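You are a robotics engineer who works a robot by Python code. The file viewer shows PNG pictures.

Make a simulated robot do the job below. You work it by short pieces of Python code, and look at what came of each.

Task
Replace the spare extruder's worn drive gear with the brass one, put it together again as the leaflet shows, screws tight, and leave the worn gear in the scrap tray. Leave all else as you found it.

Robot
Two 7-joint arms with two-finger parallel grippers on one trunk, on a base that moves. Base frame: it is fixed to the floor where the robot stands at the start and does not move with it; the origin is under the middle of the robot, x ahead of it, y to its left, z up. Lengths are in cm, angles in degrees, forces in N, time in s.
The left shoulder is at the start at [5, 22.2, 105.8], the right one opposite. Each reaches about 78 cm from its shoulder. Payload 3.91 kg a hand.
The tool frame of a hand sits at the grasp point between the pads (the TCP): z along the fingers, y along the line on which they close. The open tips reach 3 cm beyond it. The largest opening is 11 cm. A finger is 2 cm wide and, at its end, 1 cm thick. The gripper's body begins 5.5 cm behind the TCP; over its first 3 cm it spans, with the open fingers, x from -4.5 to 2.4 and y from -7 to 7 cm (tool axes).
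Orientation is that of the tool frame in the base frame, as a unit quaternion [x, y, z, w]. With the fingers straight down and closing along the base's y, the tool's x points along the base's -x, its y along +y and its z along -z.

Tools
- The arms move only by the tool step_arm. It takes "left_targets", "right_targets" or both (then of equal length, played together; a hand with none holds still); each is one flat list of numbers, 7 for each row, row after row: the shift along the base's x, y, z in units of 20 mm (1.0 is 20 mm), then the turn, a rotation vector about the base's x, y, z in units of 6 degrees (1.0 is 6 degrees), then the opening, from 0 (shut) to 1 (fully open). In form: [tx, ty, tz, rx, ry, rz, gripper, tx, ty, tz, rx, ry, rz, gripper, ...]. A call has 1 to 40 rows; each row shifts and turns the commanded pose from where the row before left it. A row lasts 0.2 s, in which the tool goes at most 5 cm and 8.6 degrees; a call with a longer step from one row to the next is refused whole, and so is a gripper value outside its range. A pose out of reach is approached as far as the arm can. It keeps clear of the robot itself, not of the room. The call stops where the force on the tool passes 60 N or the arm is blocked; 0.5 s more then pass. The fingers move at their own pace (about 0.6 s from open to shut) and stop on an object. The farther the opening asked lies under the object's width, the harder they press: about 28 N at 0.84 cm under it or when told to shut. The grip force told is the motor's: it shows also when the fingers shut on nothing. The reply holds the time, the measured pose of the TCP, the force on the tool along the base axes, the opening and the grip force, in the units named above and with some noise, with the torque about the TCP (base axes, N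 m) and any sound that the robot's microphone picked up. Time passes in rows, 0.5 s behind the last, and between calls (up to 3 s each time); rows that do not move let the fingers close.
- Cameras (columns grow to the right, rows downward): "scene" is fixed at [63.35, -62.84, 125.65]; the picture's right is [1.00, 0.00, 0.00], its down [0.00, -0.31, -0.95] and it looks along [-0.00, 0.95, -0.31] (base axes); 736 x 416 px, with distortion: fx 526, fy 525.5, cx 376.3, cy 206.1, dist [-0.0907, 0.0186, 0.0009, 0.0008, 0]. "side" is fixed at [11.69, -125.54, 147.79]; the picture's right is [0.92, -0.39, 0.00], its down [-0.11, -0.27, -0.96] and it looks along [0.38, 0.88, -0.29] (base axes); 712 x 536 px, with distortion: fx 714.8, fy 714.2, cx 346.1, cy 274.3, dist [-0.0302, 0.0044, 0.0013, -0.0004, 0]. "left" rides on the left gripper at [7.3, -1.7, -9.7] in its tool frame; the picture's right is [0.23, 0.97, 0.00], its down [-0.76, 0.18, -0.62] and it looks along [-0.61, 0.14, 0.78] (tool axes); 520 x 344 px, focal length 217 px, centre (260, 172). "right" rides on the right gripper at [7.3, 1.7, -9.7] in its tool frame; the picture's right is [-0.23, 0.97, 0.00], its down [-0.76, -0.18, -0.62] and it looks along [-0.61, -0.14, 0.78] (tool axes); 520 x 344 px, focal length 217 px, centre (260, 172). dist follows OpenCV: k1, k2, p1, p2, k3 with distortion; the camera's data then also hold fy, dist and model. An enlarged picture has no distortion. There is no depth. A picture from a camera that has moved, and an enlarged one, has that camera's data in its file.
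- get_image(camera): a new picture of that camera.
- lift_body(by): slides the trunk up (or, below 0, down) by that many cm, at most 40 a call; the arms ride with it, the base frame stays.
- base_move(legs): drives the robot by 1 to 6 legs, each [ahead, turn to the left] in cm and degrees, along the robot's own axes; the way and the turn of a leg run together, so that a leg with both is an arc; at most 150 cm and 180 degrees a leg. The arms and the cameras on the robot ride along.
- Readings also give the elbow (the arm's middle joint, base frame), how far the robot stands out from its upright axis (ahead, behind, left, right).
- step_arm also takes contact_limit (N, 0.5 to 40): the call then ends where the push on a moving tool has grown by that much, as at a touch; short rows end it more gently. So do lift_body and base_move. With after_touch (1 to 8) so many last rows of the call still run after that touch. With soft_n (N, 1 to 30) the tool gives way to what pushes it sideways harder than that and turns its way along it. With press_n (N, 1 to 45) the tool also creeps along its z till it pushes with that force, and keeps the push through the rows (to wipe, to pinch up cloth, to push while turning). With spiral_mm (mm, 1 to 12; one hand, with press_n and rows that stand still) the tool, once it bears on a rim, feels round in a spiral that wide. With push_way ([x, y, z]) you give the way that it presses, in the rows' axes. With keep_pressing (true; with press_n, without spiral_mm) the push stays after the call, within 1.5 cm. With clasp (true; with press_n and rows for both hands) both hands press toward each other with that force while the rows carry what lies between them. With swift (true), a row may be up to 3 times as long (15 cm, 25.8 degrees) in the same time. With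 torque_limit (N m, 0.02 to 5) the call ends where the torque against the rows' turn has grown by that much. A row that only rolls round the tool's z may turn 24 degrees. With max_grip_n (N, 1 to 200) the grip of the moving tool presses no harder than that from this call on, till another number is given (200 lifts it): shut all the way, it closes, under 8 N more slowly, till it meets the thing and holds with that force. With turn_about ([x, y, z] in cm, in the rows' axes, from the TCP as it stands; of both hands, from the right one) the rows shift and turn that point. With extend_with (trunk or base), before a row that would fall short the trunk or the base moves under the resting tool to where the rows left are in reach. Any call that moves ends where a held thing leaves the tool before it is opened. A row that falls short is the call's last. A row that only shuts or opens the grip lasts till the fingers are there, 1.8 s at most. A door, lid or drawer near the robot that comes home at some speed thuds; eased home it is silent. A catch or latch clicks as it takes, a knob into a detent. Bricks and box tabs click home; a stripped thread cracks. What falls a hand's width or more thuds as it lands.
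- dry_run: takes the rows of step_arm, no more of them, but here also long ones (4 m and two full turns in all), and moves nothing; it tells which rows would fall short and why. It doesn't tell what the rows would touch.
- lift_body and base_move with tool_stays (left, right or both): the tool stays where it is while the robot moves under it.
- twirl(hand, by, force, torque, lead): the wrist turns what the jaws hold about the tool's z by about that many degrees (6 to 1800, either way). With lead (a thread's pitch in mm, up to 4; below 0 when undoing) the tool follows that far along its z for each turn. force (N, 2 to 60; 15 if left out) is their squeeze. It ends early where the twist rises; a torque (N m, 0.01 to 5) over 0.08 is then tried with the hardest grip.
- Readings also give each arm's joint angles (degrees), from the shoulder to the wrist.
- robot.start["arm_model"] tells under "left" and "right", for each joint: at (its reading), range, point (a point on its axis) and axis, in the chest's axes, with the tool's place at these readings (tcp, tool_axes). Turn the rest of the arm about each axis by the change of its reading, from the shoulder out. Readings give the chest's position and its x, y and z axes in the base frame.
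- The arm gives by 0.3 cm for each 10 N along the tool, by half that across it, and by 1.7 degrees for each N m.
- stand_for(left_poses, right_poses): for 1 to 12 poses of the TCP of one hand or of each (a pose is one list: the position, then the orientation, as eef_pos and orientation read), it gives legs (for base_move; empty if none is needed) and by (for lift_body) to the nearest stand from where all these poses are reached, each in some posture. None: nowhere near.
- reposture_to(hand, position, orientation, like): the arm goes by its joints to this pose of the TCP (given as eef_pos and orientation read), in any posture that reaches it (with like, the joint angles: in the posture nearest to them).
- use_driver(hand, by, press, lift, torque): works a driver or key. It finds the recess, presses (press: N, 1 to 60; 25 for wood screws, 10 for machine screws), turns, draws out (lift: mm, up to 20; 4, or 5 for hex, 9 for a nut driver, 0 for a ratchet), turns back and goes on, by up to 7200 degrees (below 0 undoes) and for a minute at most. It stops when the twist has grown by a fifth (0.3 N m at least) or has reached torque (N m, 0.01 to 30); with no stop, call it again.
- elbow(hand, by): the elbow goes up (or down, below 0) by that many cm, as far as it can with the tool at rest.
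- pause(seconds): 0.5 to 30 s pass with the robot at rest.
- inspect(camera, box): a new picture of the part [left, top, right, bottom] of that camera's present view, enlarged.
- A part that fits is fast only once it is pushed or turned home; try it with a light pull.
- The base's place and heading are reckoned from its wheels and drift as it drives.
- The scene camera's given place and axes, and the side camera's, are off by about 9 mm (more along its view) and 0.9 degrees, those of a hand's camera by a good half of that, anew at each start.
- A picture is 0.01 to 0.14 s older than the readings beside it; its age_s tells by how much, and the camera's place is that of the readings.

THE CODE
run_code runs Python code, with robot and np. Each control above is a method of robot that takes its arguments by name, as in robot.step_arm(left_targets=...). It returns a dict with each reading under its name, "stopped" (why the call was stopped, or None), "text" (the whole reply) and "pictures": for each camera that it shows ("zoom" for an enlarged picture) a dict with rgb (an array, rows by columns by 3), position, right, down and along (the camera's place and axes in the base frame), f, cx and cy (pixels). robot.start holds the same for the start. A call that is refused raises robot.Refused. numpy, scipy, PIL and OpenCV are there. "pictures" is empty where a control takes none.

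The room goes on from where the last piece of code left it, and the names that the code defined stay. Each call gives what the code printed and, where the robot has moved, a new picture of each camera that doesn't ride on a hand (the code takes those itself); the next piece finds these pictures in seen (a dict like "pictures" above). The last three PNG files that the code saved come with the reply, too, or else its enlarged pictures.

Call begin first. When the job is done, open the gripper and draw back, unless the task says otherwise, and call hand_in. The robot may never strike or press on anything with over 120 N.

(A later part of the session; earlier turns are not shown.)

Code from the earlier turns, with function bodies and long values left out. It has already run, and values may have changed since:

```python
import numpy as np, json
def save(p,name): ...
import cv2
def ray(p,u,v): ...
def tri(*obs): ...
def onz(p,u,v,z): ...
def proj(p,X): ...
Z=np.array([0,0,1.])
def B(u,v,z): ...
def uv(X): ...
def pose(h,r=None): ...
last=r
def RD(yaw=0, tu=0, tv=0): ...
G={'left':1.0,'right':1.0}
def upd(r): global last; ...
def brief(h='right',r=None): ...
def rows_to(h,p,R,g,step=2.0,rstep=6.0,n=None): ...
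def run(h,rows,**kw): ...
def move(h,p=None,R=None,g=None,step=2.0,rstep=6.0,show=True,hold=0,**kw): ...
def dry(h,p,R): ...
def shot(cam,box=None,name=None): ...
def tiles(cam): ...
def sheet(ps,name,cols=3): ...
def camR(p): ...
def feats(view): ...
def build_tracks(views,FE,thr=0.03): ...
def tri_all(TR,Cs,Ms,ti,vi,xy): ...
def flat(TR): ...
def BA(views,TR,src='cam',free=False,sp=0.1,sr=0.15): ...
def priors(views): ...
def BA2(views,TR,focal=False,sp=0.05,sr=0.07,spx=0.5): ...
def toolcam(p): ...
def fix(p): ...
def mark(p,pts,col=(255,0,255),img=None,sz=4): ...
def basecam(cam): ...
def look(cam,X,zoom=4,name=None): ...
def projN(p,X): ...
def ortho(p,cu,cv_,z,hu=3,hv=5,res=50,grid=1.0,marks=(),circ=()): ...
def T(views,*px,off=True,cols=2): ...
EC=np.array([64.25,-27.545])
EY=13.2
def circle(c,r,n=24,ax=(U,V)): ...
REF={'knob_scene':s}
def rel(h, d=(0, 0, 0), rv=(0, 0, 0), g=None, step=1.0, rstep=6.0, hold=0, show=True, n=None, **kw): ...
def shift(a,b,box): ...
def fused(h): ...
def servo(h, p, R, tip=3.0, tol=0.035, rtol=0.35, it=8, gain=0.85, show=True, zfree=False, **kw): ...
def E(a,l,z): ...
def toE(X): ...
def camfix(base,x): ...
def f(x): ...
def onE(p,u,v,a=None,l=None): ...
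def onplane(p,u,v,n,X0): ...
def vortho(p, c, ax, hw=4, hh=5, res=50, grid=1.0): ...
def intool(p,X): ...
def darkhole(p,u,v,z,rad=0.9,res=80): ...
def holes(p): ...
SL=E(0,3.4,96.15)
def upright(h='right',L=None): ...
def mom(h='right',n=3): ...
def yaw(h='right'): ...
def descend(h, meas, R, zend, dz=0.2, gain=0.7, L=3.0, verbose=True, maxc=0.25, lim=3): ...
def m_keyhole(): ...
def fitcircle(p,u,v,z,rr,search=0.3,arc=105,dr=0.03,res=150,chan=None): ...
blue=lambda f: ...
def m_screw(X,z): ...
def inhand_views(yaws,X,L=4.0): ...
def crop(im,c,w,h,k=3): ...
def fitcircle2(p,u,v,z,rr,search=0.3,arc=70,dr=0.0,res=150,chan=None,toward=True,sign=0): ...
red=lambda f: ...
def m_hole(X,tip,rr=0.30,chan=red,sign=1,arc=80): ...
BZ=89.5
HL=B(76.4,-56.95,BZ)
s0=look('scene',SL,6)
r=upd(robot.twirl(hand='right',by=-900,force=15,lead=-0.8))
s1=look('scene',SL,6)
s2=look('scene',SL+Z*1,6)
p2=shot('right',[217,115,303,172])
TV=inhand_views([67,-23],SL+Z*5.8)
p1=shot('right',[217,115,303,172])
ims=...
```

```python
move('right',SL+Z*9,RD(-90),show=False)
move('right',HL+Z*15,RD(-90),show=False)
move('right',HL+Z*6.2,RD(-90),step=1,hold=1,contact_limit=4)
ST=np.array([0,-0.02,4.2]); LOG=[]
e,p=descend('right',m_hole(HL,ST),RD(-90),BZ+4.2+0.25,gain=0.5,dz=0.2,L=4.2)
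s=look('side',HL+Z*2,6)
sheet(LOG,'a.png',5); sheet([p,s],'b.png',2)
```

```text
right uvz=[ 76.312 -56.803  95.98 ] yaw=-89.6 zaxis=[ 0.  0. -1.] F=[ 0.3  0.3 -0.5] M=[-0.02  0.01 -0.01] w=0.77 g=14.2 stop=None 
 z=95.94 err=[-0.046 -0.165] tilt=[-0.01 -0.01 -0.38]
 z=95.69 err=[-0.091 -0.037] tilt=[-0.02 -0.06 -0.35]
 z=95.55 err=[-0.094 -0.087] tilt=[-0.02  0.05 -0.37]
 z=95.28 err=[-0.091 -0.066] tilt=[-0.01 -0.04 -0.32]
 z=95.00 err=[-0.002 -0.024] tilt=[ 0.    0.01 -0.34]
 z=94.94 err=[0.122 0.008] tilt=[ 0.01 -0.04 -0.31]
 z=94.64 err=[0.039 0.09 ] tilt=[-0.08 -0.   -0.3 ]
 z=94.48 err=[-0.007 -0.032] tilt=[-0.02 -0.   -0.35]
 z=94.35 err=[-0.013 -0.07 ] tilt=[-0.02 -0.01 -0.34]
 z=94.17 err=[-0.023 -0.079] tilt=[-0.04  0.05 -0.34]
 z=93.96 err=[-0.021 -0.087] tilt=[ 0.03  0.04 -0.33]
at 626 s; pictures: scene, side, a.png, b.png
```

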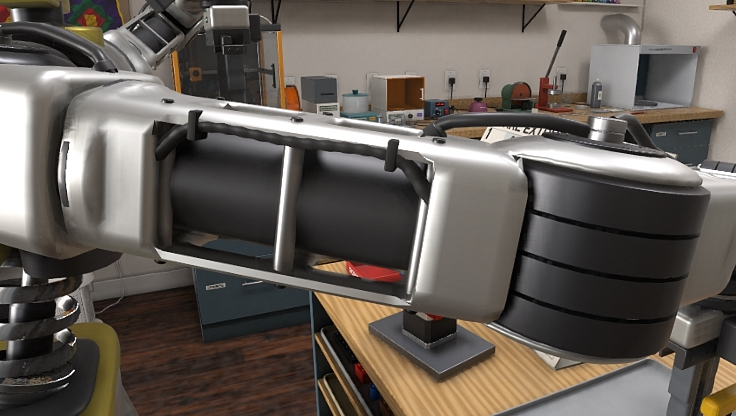

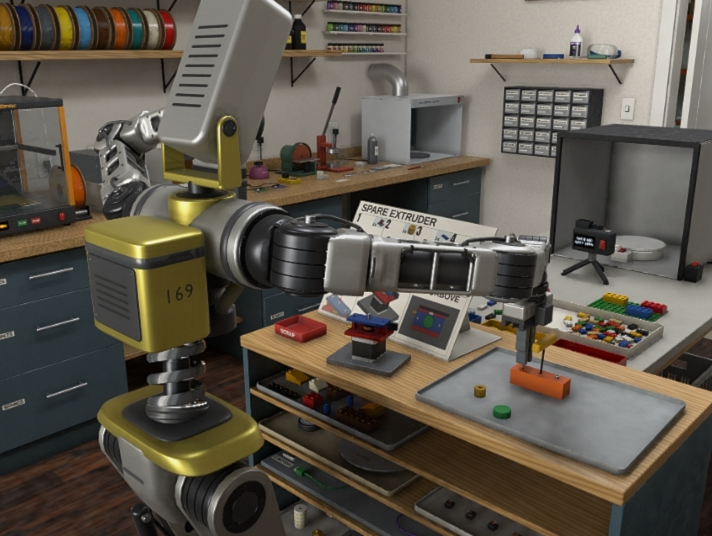

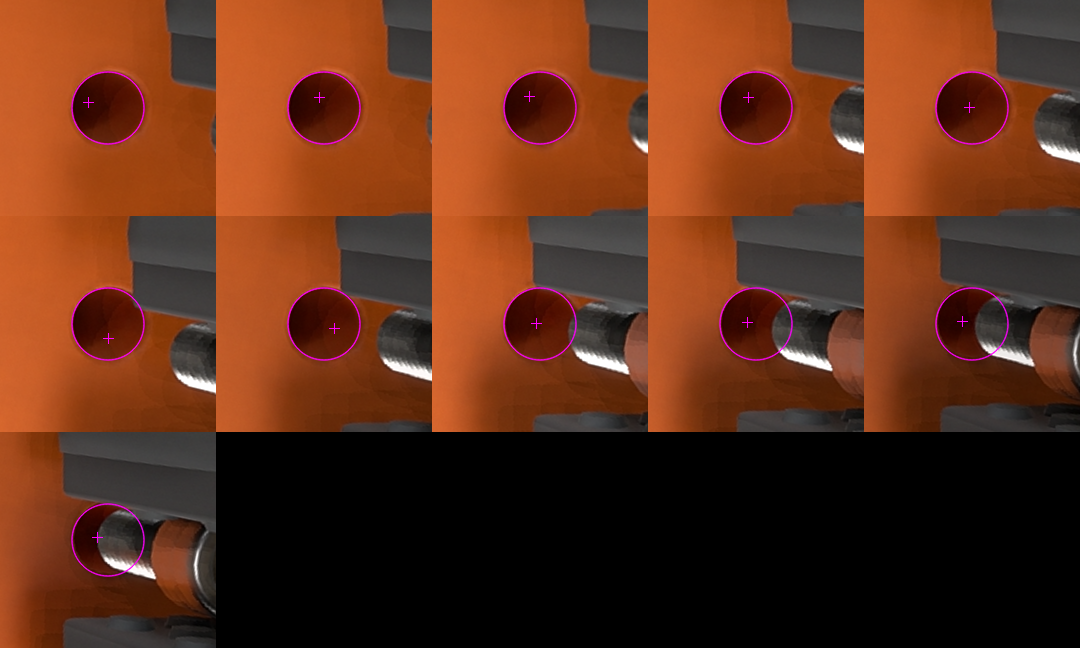

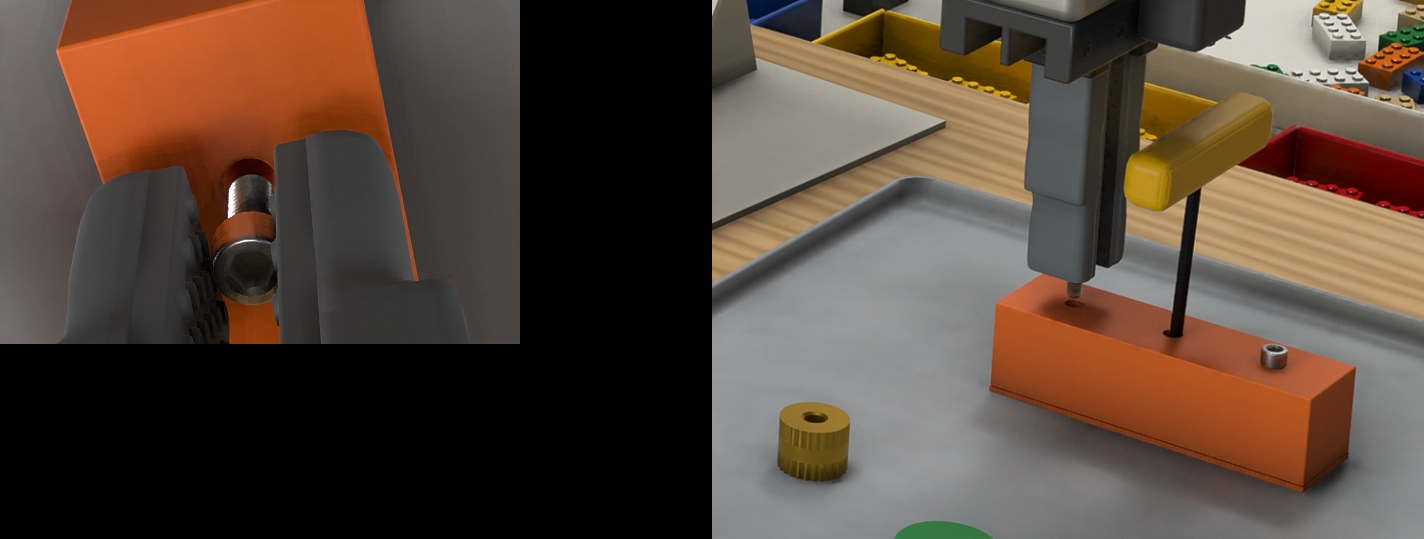

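```python
LOG=[]
e,p=descend('right',m_hole(HL,ST,arc=60),RD(-90),93.3,gain=0.3,dz=0.18,L=4.2,maxc=0.05,lim=2.5)
brief()
if last['right_eef_pos'][2]<93.45:
    rel('right',(0,0,92.78-last['right_eef_pos'][2]),step=0.1,contact_limit=3)
    p0=look('right',HL,5)
    if last['right_eef_pos'][2]<93.0:
        rel('right',g=0.17,hold=2)
        rel('right',(0,0,1.5),step=0.5,show=False)
p=look('right',HL,5); s=look('side',HL+Z*2,6)
sheet(LOG,'a.png',5); sheet([p,s],'b.png',2)
```

```text
z=93.96 err=[-0.006 -0.097] tilt=[ 0.03  0.04 -0.33]
 z=93.75 err=[0.027 0.012] tilt=[-0.01 -0.02 -0.35]
 z=93.58 err=[0.028 0.039] tilt=[-0.01 -0.   -0.35]
 z=93.32 err=[0.023 0.034] tilt=[ 0.01  0.02 -0.33]
right uvz=[ 76.301 -56.983  93.35 ] yaw=-89.6 zaxis=[ 0.  0. -1.] F=[ 0.8  0.3 -0.3] M=[ 0.02  0.04 -0.04] w=0.77 g=13.8 stop=None 
right uvz=[ 76.374 -57.09   92.78 ] yaw=-89.6 zaxis=[-0.001  0.002 -1.   ] F=[0.  0.5 0.3] M=[-0.   -0.01 -0.01] w=0.77 g=14.7 stop=None 
right uvz=[ 76.374 -57.09   92.78 ] yaw=-89.6 zaxis=[-0.001  0.002 -1.   ] F=[ 0.   0.1 -0.2] M=[ 0.02  0.02 -0.01] w=1.88 g=0.0 stop=None
at 632 s; pictures: scene, side, a.png, b.png
```

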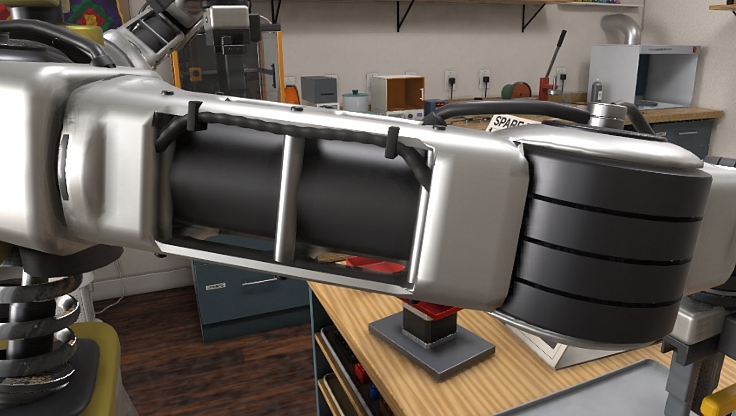

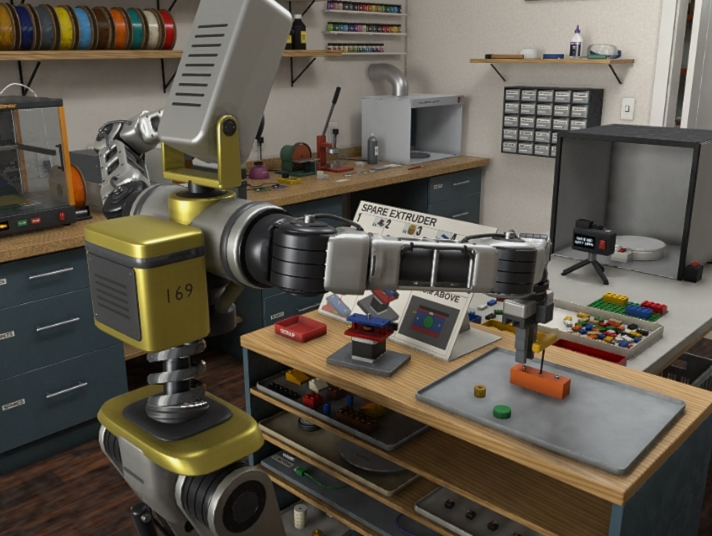

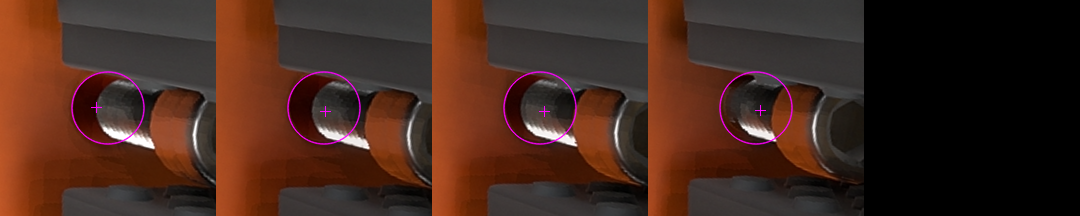

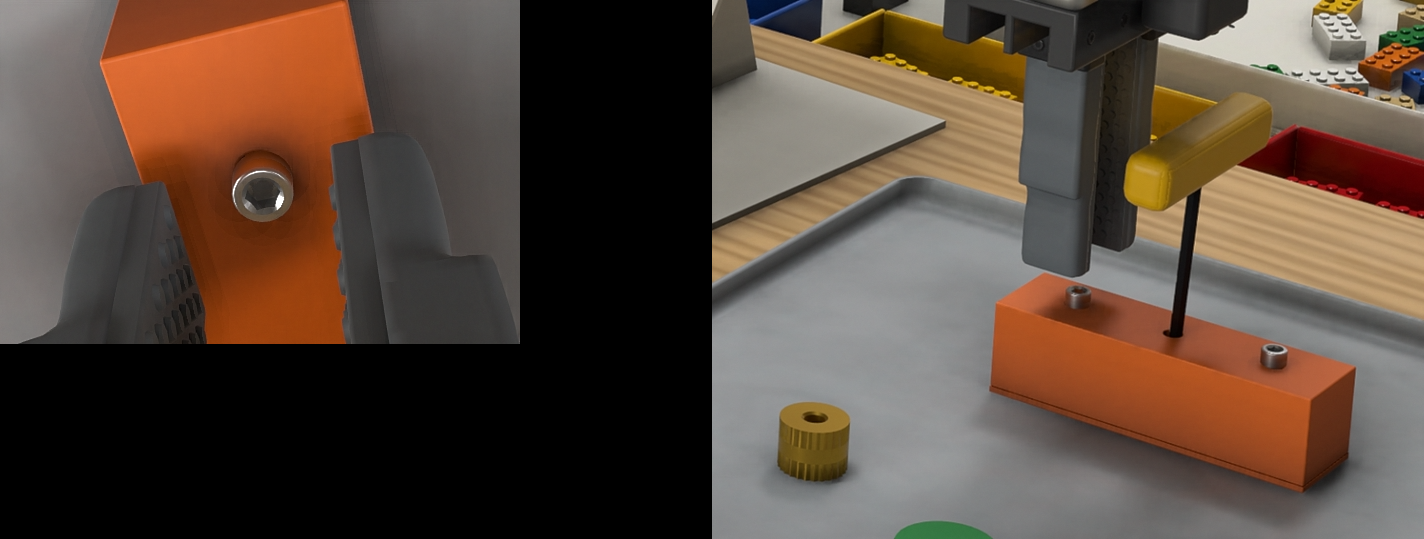

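```python
rel('right',(0,0,11),step=1.5,show=False)
move('right',E(0,0,105),RD(EY-90),g=0.42,show=False,max_grip_n=200)
move('right',E(0,0,101),RD(EY-90),hold=1,step=1)
def Eortho(p,z,ha=3,hl=5.5,res=70,circ=(),marks=(),grid=1):
    H=int(2*ha*res);W=int(2*hl*res)
    aa=ha-(np.arange(H)+0.5)/res; ll=hl-(np.arange(W)+0.5)/res
    X=E(0,0,z)+aa[:,None,None]*(E(1,0,0)-E(0,0,0))+ll[None,:,None]*(E(0,1,0)-E(0,0,0))
    m=(projN(p,X)-0.5).astype(np.float32)
    im=cv2.remap(np.asarray(p['rgb']).astype(np.uint8),m[...,0],m[...,1],cv2.INTER_CUBIC)
    px=lambda a,l:((hl-l)*res-0.5,(ha-a)*res-0.5)
    if grid:
        for a in np.arange(-int(ha),ha,grid):
            for l in np.arange(-int(hl),hl,grid): cv2.circle(im,tuple(int(round(q)) for q in px(a,l)),1,(255,255,0),-1)
    for a,l in marks: cv2.drawMarker(im,tuple(int(round(q)) for q in px(a,l)),(255,0,255),cv2.MARKER_CROSS,10,1)
    for a,l,rr in circ: cv2.circle(im,tuple(int(round(q*16)) for q in px(a,l)),int(rr*res*16),(255,0,255),1,cv2.LINE_AA,4)
    return im
p=look('right',E(0,0,95.7),2.6)
sheet([p,Eortho(p,95.68,circ=[(0,3.4,.28),(0,-3.4,.28),(0,0,0.38)],marks=[toE(p['tcp2'])[:2],(1.7,4.3),(-1.7,4.3),(1.7,-4.3),(-1.7,-4.3)])],'a.png',2)
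```

```text
right uvz=[ 64.434 -27.481 101.01 ] yaw=-77.0 zaxis=[ 0.  0. -1.] F=[-0.9  0.1  0.3] M=[ 0.02 -0.01  0.03] w=4.68 g=0.0 stop=None
at 639 s; pictures: scene, side, a.png
```

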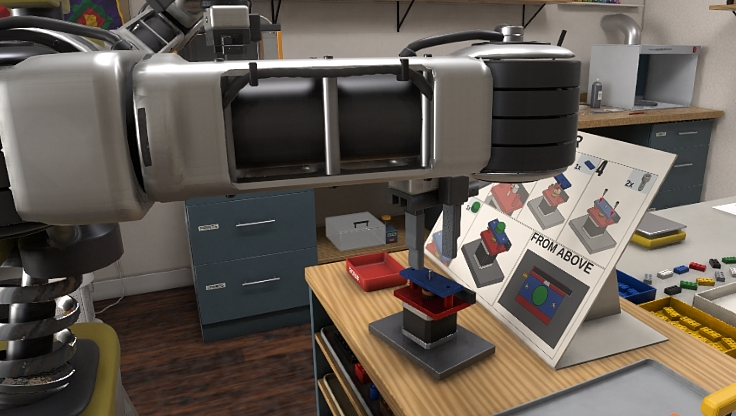

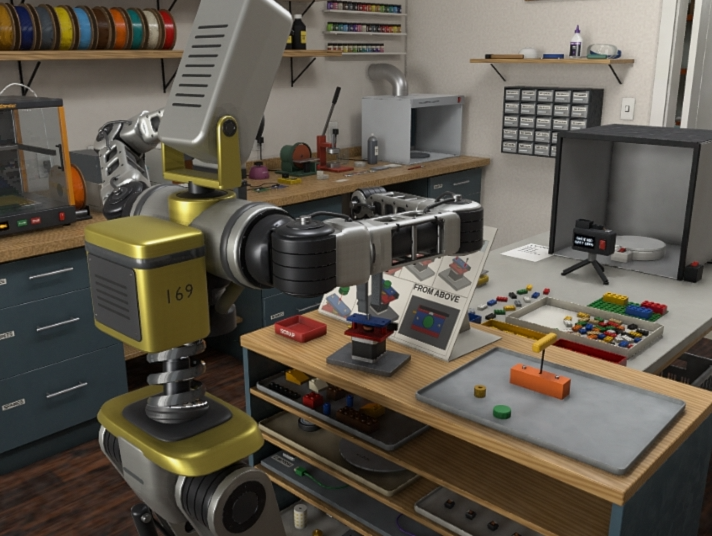

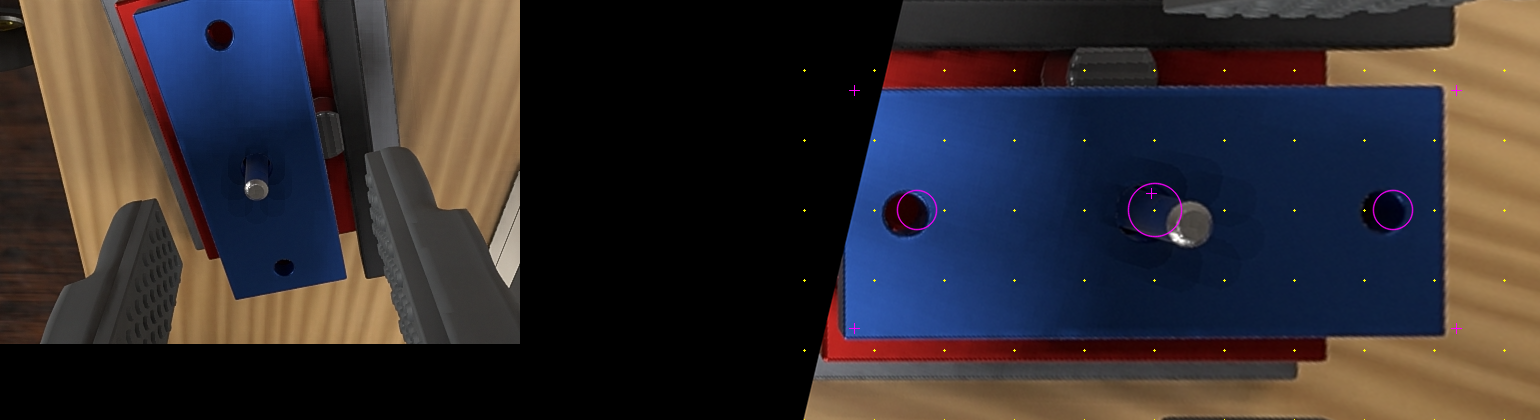

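```python
def m_shaft(tip=(0,0,3),chan=None,z=96.78):
    def f():
        p=look('right',E(0,0,z),5); c,r_,sc_=fitcircle(p,*EC,z,0.30,chan=chan,dr=0.02)
        tp=p['tcp2']+p['R2'].apply(tip)
        LOG.append(ortho(p,*c,z,0.9,0.9,120,grid=0,circ=[(*c,r_)],marks=[uv(tp)[:2]]))
        return B(*c,z)-tp,p
    return f
LOG=[]
e,p=descend('right',m_shaft(),RD(EY-90),98.33,gain=0.5,dz=0.25)
brief(); s=look('scene',E(0,0,95.5),6)
sheet(LOG,'a.png',6); sheet([p,s],'b.png',2)
```

```text
z=101.03 err=[-0.281 -0.041] tilt=[-0.01 -0.02  0.22]
 z=100.79 err=[-0.034  0.006] tilt=[-0.01  0.    0.24]
 z=100.54 err=[-0.035  0.03 ] tilt=[ 0.   -0.01  0.28]
 z=100.27 err=[-0.05  -0.027] tilt=[ 0.01 -0.    0.2 ]
 z=100.13 err=[-0.144 -0.02 ] tilt=[ 0.01 -0.03  0.21]
 z=99.93 err=[-0.003  0.029] tilt=[ 0.   -0.01  0.21]
 z=99.60 err=[-0.029  0.019] tilt=[-0.01  0.03  0.3 ]
 z=99.30 err=[-0.026  0.029] tilt=[-0.01 -0.02  0.28]
 z=99.10 err=[ 0.073 -0.024] tilt=[ 0.04 -0.01  0.21]
 z=98.85 err=[ 0.079 -0.032] tilt=[ 0.03 -0.01  0.15]
 z=98.63 err=[-0.063 -0.079] tilt=[ 0.05 -0.06  0.2 ]
 z=98.37 err=[ 0.051 -0.018] tilt=[0.06 0.01 0.19]
 z=98.25 err=[ 0.039 -0.037] tilt=[-0.    0.04  0.22]
right uvz=[ 64.081 -27.494  98.27 ] yaw=-77.0 zaxis=[ 0.001 -0.002 -1.   ] F=[ 0.3 -0.2 -1. ] M=[-0.01 -0.01 -0.03] w=4.68 g=0.1 stop=None
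at 646 s; pictures: scene, side, a.png, b.png
```

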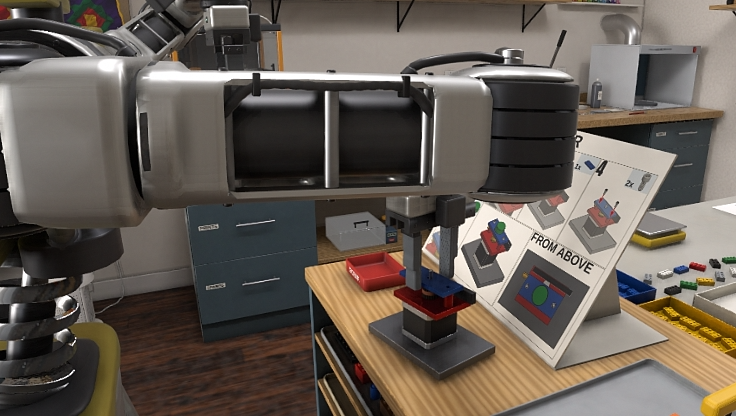

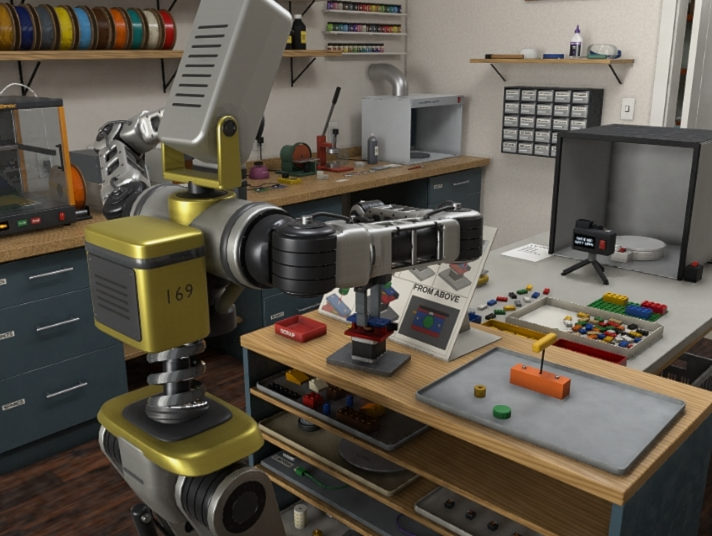

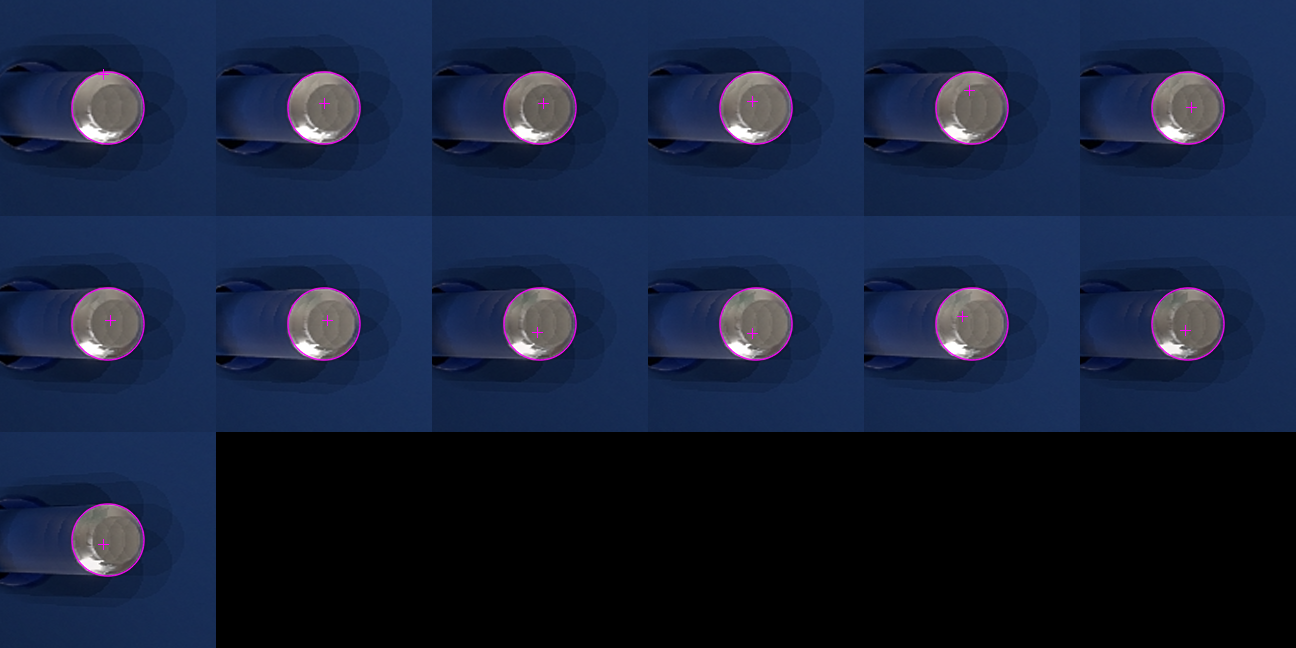

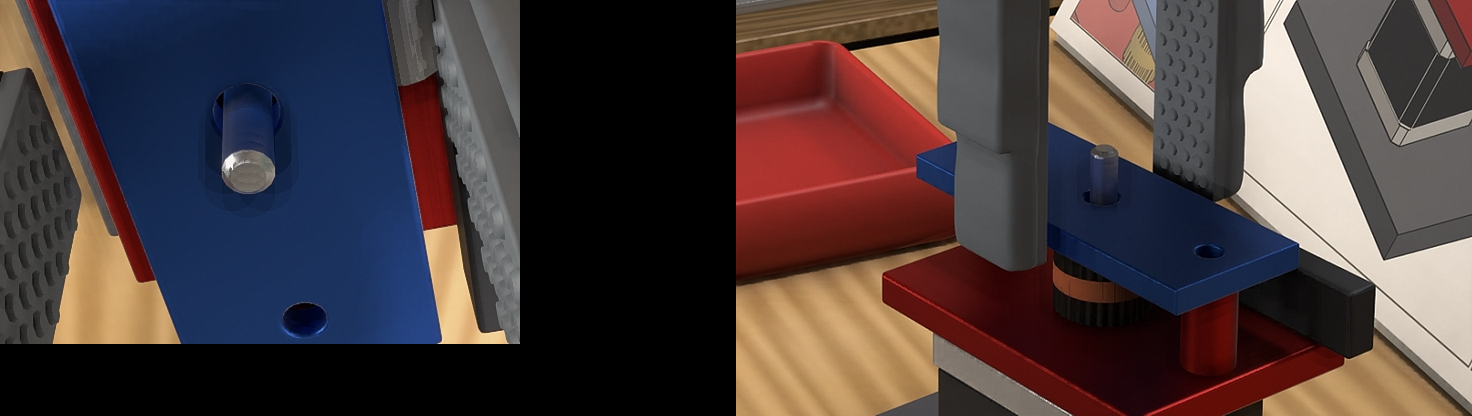

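```python
rel('right',g=0.0,hold=3)
REF['cover_hand']=fix(shot('right',[160,50,360,182]))
rel('right',(0,0,0.6),step=0.15,contact_limit=12,hold=1)
if not last['stopped']:
    rel('right',(0,0,1.6),step=0.2,contact_limit=8)
    rel('right',(0,0,1.5),step=0.5,contact_limit=8)
p=fix(shot('right',[160,50,360,182])); s=look('scene',E(0,0,96),5)
sheet([REF['cover_hand'],p,s],'a.png',3)
```

```text
right uvz=[ 64.081 -27.494  98.25 ] yaw=-76.5 zaxis=[ 0.002  0.001 -1.   ] F=[-0.1  0.1 -0.1] M=[ 0.   -0.02  0.02] w=3.52 g=28.1 stop=None 
right uvz=[ 64.279 -27.437  98.74 ] yaw=-76.5 zaxis=[ 0.002  0.001 -1.   ] F=[ 0.1  0.1 -1. ] M=[-0.01  0.01  0.01] w=3.52 g=28.2 stop=None 
right uvz=[ 64.214 -27.54  100.46 ] yaw=-76.5 zaxis=[ 0.002  0.001 -1.   ] F=[-0.7  0.5  0.2] M=[-0.   -0.01 -0.03] w=3.52 g=28.4 stop=None 
right uvz=[ 64.239 -27.583 101.95 ] yaw=-76.5 zaxis=[-0.001  0.002 -1.   ] F=[-0.  -0.3 -0.6] M=[-0.01 -0.01 -0.03] w=3.52 g=28.5 stop=None
at 652 s; pictures: scene, side
```

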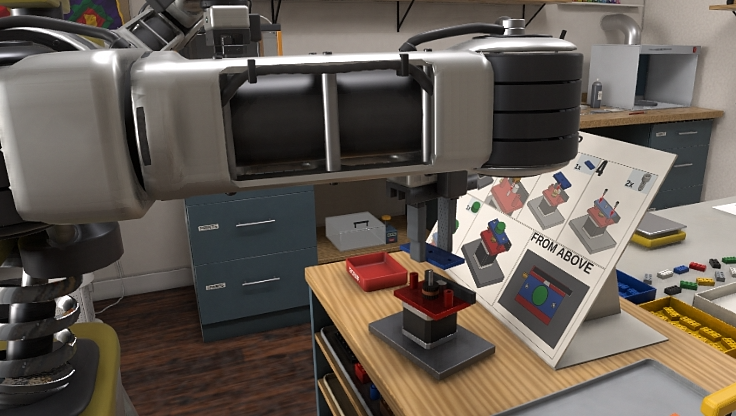

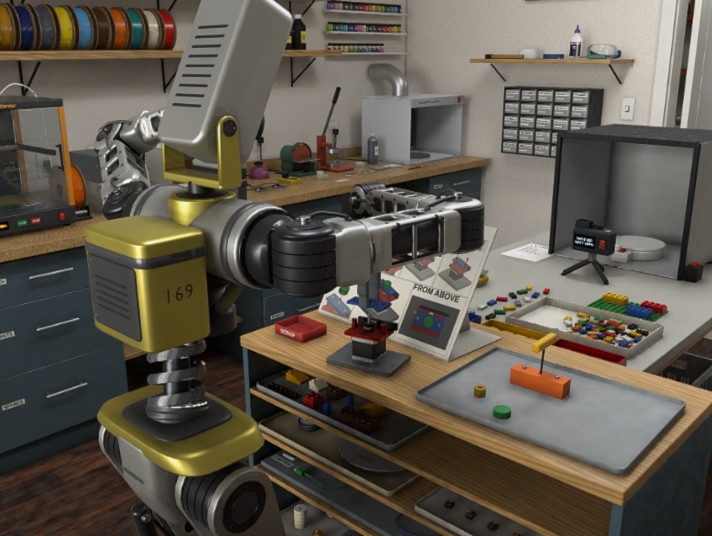

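```python
sheet([REF['cover_hand'],p,s],'a.png',2)
CP=B(63.5,-69.5,0)
move('right',B(63.5,-45,104),RD(EY-90),show=False)
move('right',CP+Z*102,RD(EY-90),show=False)
move('right',CP+Z*90.8,RD(EY-90),step=1.5,contact_limit=6)
servo('right',CP+Z*90.2,RD(EY-90),tol=0.3,it=2)
rel('right',(0,0,-1.3),step=0.1,contact_limit=2.5)
a=fix(shot('right',[160,50,360,182])); s=look('side',CP+Z*87,6)
sheet([a,s],'b.png',2)
```

```text
right uvz=[ 63.561 -69.413  90.75 ] yaw=-76.7 zaxis=[ 0.  0. -1.] F=[ 0.6  0.4 -0.6] M=[ 0.01 -0.01 -0.02] w=3.52 g=28.0 stop=None 
servo 0 it: err uvz [-0.023  0.035 -0.541] ang 0.10
right uvz=[ 63.561 -69.413  90.75 ] yaw=-76.7 zaxis=[ 0.  0. -1.] F=[ 0.6  0.4 -0.6] M=[ 0.01 -0.01 -0.02] w=3.52 g=28.0 stop=None 
right uvz=[ 63.484 -69.467  89.43 ] yaw=-76.7 zaxis=[ 0.  0. -1.] F=[-0.3  0.8  0.3] M=[-0.04 -0.01 -0.01] w=3.52 g=28.3 stop=stopped in row 13 (right hand): the force on the tool changed by as much as was asked; the commanded pose now lies on the row's line, as far along as the tool got ["stopped in row 13 (right hand): the force on the tool changed by as much as was asked; the commanded pose now lies on the row's line, as far along as the tool got"]
at 665 s; pictures: scene, side, a.png, b.png
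```

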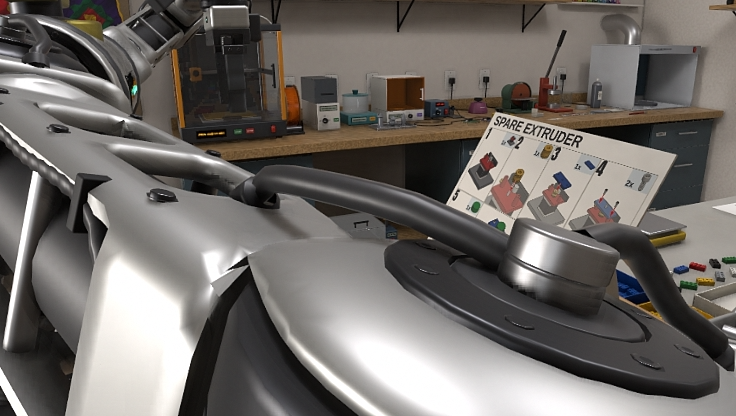

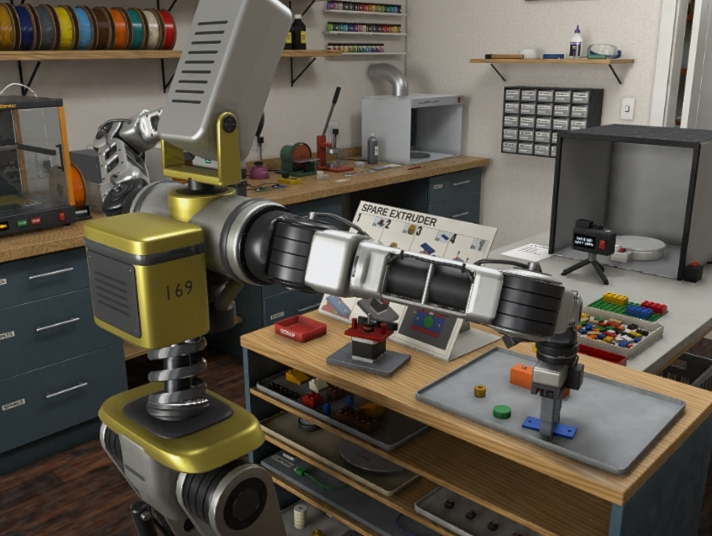

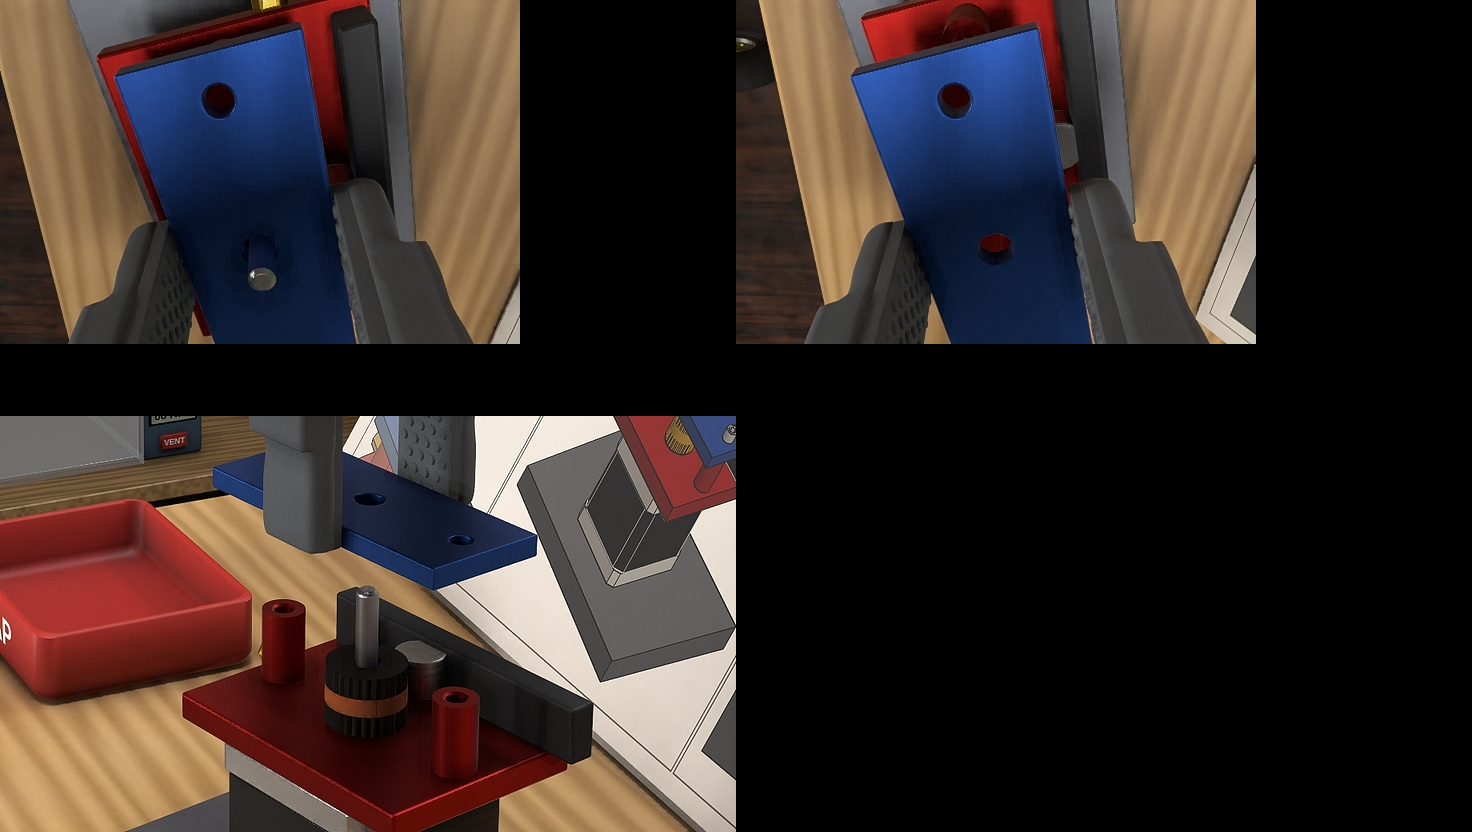

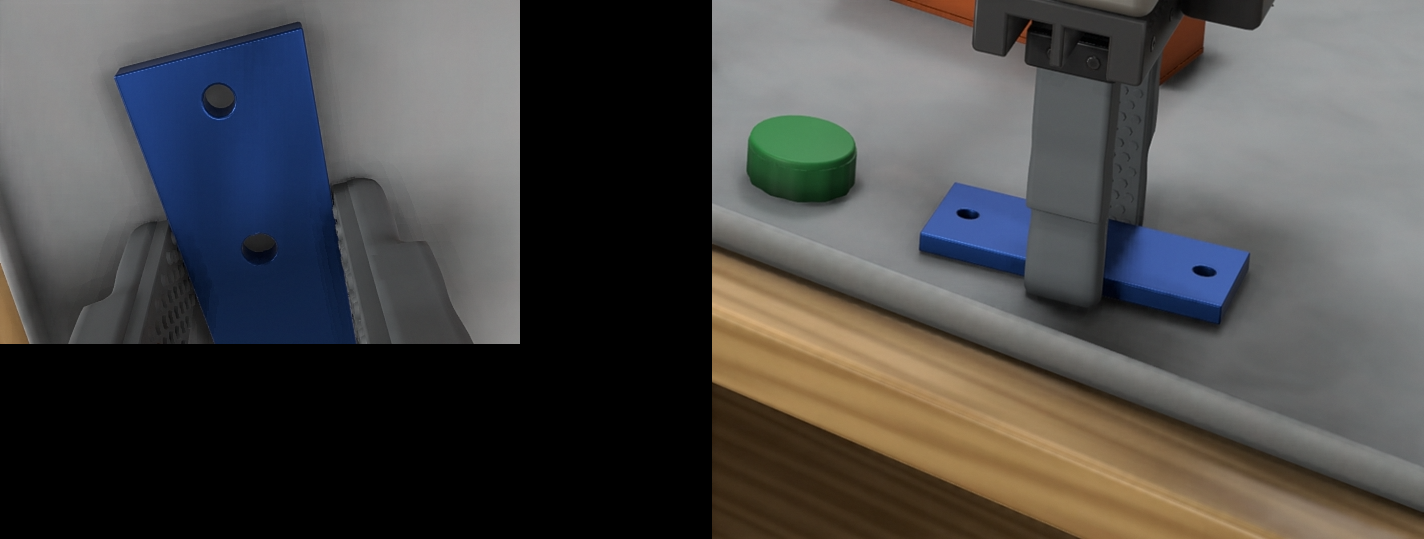

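```python
COVER_SET=fused('right')
rel('right',g=0.42,hold=2)
rel('right',(0,0,3),step=1,show=False)
a=fix(shot('right',[160,50,360,182]))
move('right',CP+Z*104,RD(EY-90),show=False)
move('right',E(0,0,104),RD(EY),g=0.265,show=False)
move('right',E(0,0,101.5),RD(EY),hold=1,step=1)
p=look('right',E(0,0,95),3); s=look('scene',E(0,0,94.5),6); REF['worn_scene']=s
sheet([p,a,s,Eortho(p,94.85,res=62,circ=[(0,0,1.03)],marks=[toE(p['tcp2'])[:2]])],'a.png',2)
```

```text
right uvz=[ 63.48  -69.477  89.43 ] yaw=-76.7 zaxis=[ 0.  0. -1.] F=[ 0.2 -0.2  0.2] M=[ 0.02  0.01 -0.01] w=4.64 g=0.0 stop=None 
right uvz=[ 64.23  -27.503 101.37 ] yaw=13.3 zaxis=[ 0.004 -0.    -1.   ] F=[-0.6  0.2  0.1] M=[-0.02 -0.01 -0.01] w=2.93 g=0.0 stop=None
at 675 s; pictures: scene, side, a.png
```

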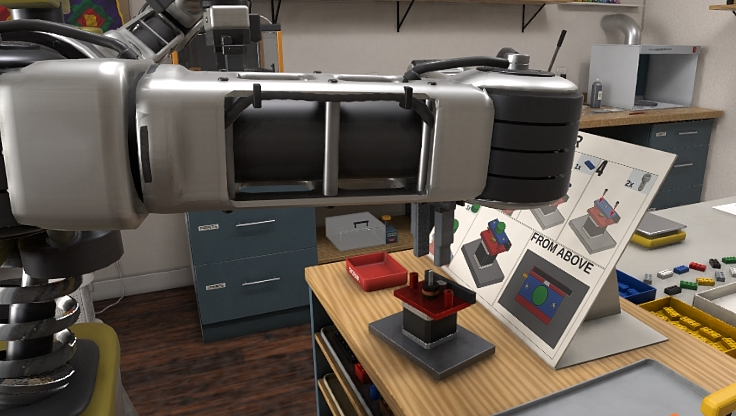

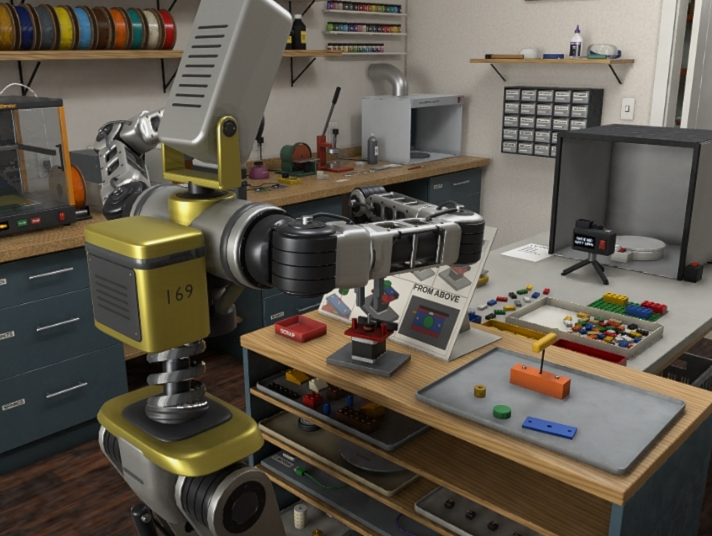

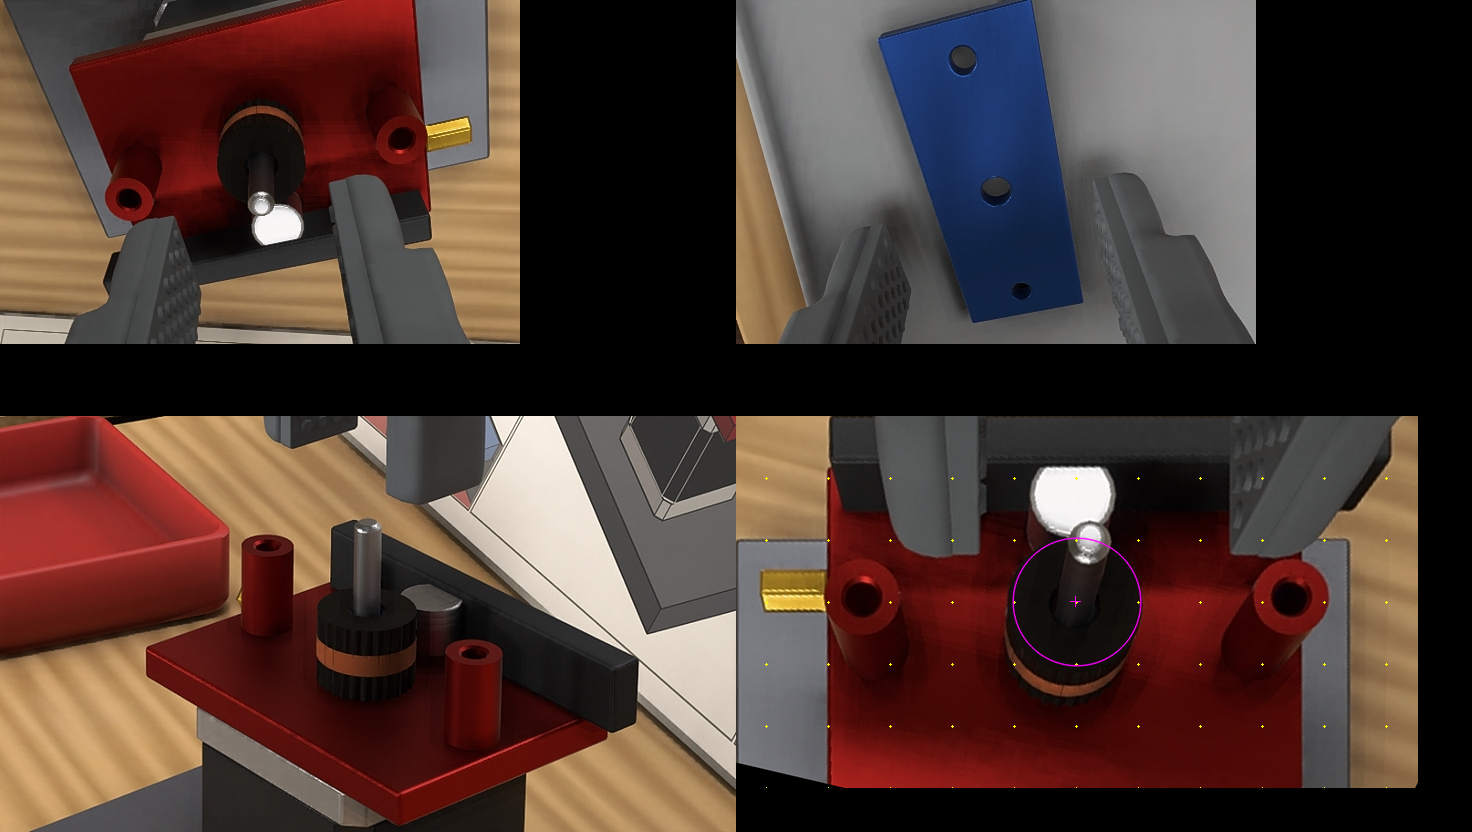

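```python
LOG=[]
e,p=descend('right',m_shaft(),RD(EY),96.85,gain=0.5,dz=0.35,maxc=0.1)
brief(); s=look('scene',E(0,0,94.5),6); p=look('right',E(0,0,95),3)
sheet(LOG,'a.png',6); sheet([p,s],'b.png',2)
```

```text
z=101.39 err=[-0.037  0.004] tilt=[ 0.02  0.2  -0.03]
 z=101.01 err=[-0.021  0.001] tilt=[0.02 0.27 0.11]
 z=100.67 err=[ 0.003 -0.105] tilt=[-0.01  0.29  0.12]
 z=100.36 err=[ 0.034 -0.025] tilt=[0.02 0.25 0.06]
 z=99.92 err=[0.038 0.041] tilt=[0.03 0.19 0.08]
 z=99.56 err=[0.034 0.031] tilt=[0.01 0.19 0.06]
 z=99.24 err=[-0.012  0.016] tilt=[-0.06  0.22  0.04]
 z=98.87 err=[-0.012 -0.058] tilt=[ 0.02  0.26 -0.07]
 z=98.52 err=[0.033 0.032] tilt=[0.04 0.21 0.07]
 z=98.24 err=[ 0.024 -0.081] tilt=[0.02 0.25 0.04]
 z=97.88 err=[-0.08  -0.041] tilt=[ 0.02  0.31 -0.  ]
 z=97.44 err=[ 0.109 -0.02 ] tilt=[-0.01  0.25  0.02]
 z=97.14 err=[0.044 0.001] tilt=[-0.06  0.2  -0.05]
 z=96.89 err=[-0.113 -0.063] tilt=[-0.01  0.17 -0.04]
 z=96.85 err=[-0.012 -0.006] tilt=[0.04 0.21 0.08]
right uvz=[ 64.145 -27.575  96.81 ] yaw=13.1 zaxis=[ 0.004 -0.    -1.   ] F=[ 0.1 -0.1 -0.1] M=[-0.01  0.   -0.01] w=2.93 g=0.0 stop=None
at 684 s; pictures: scene, side, a.png, b.png
```

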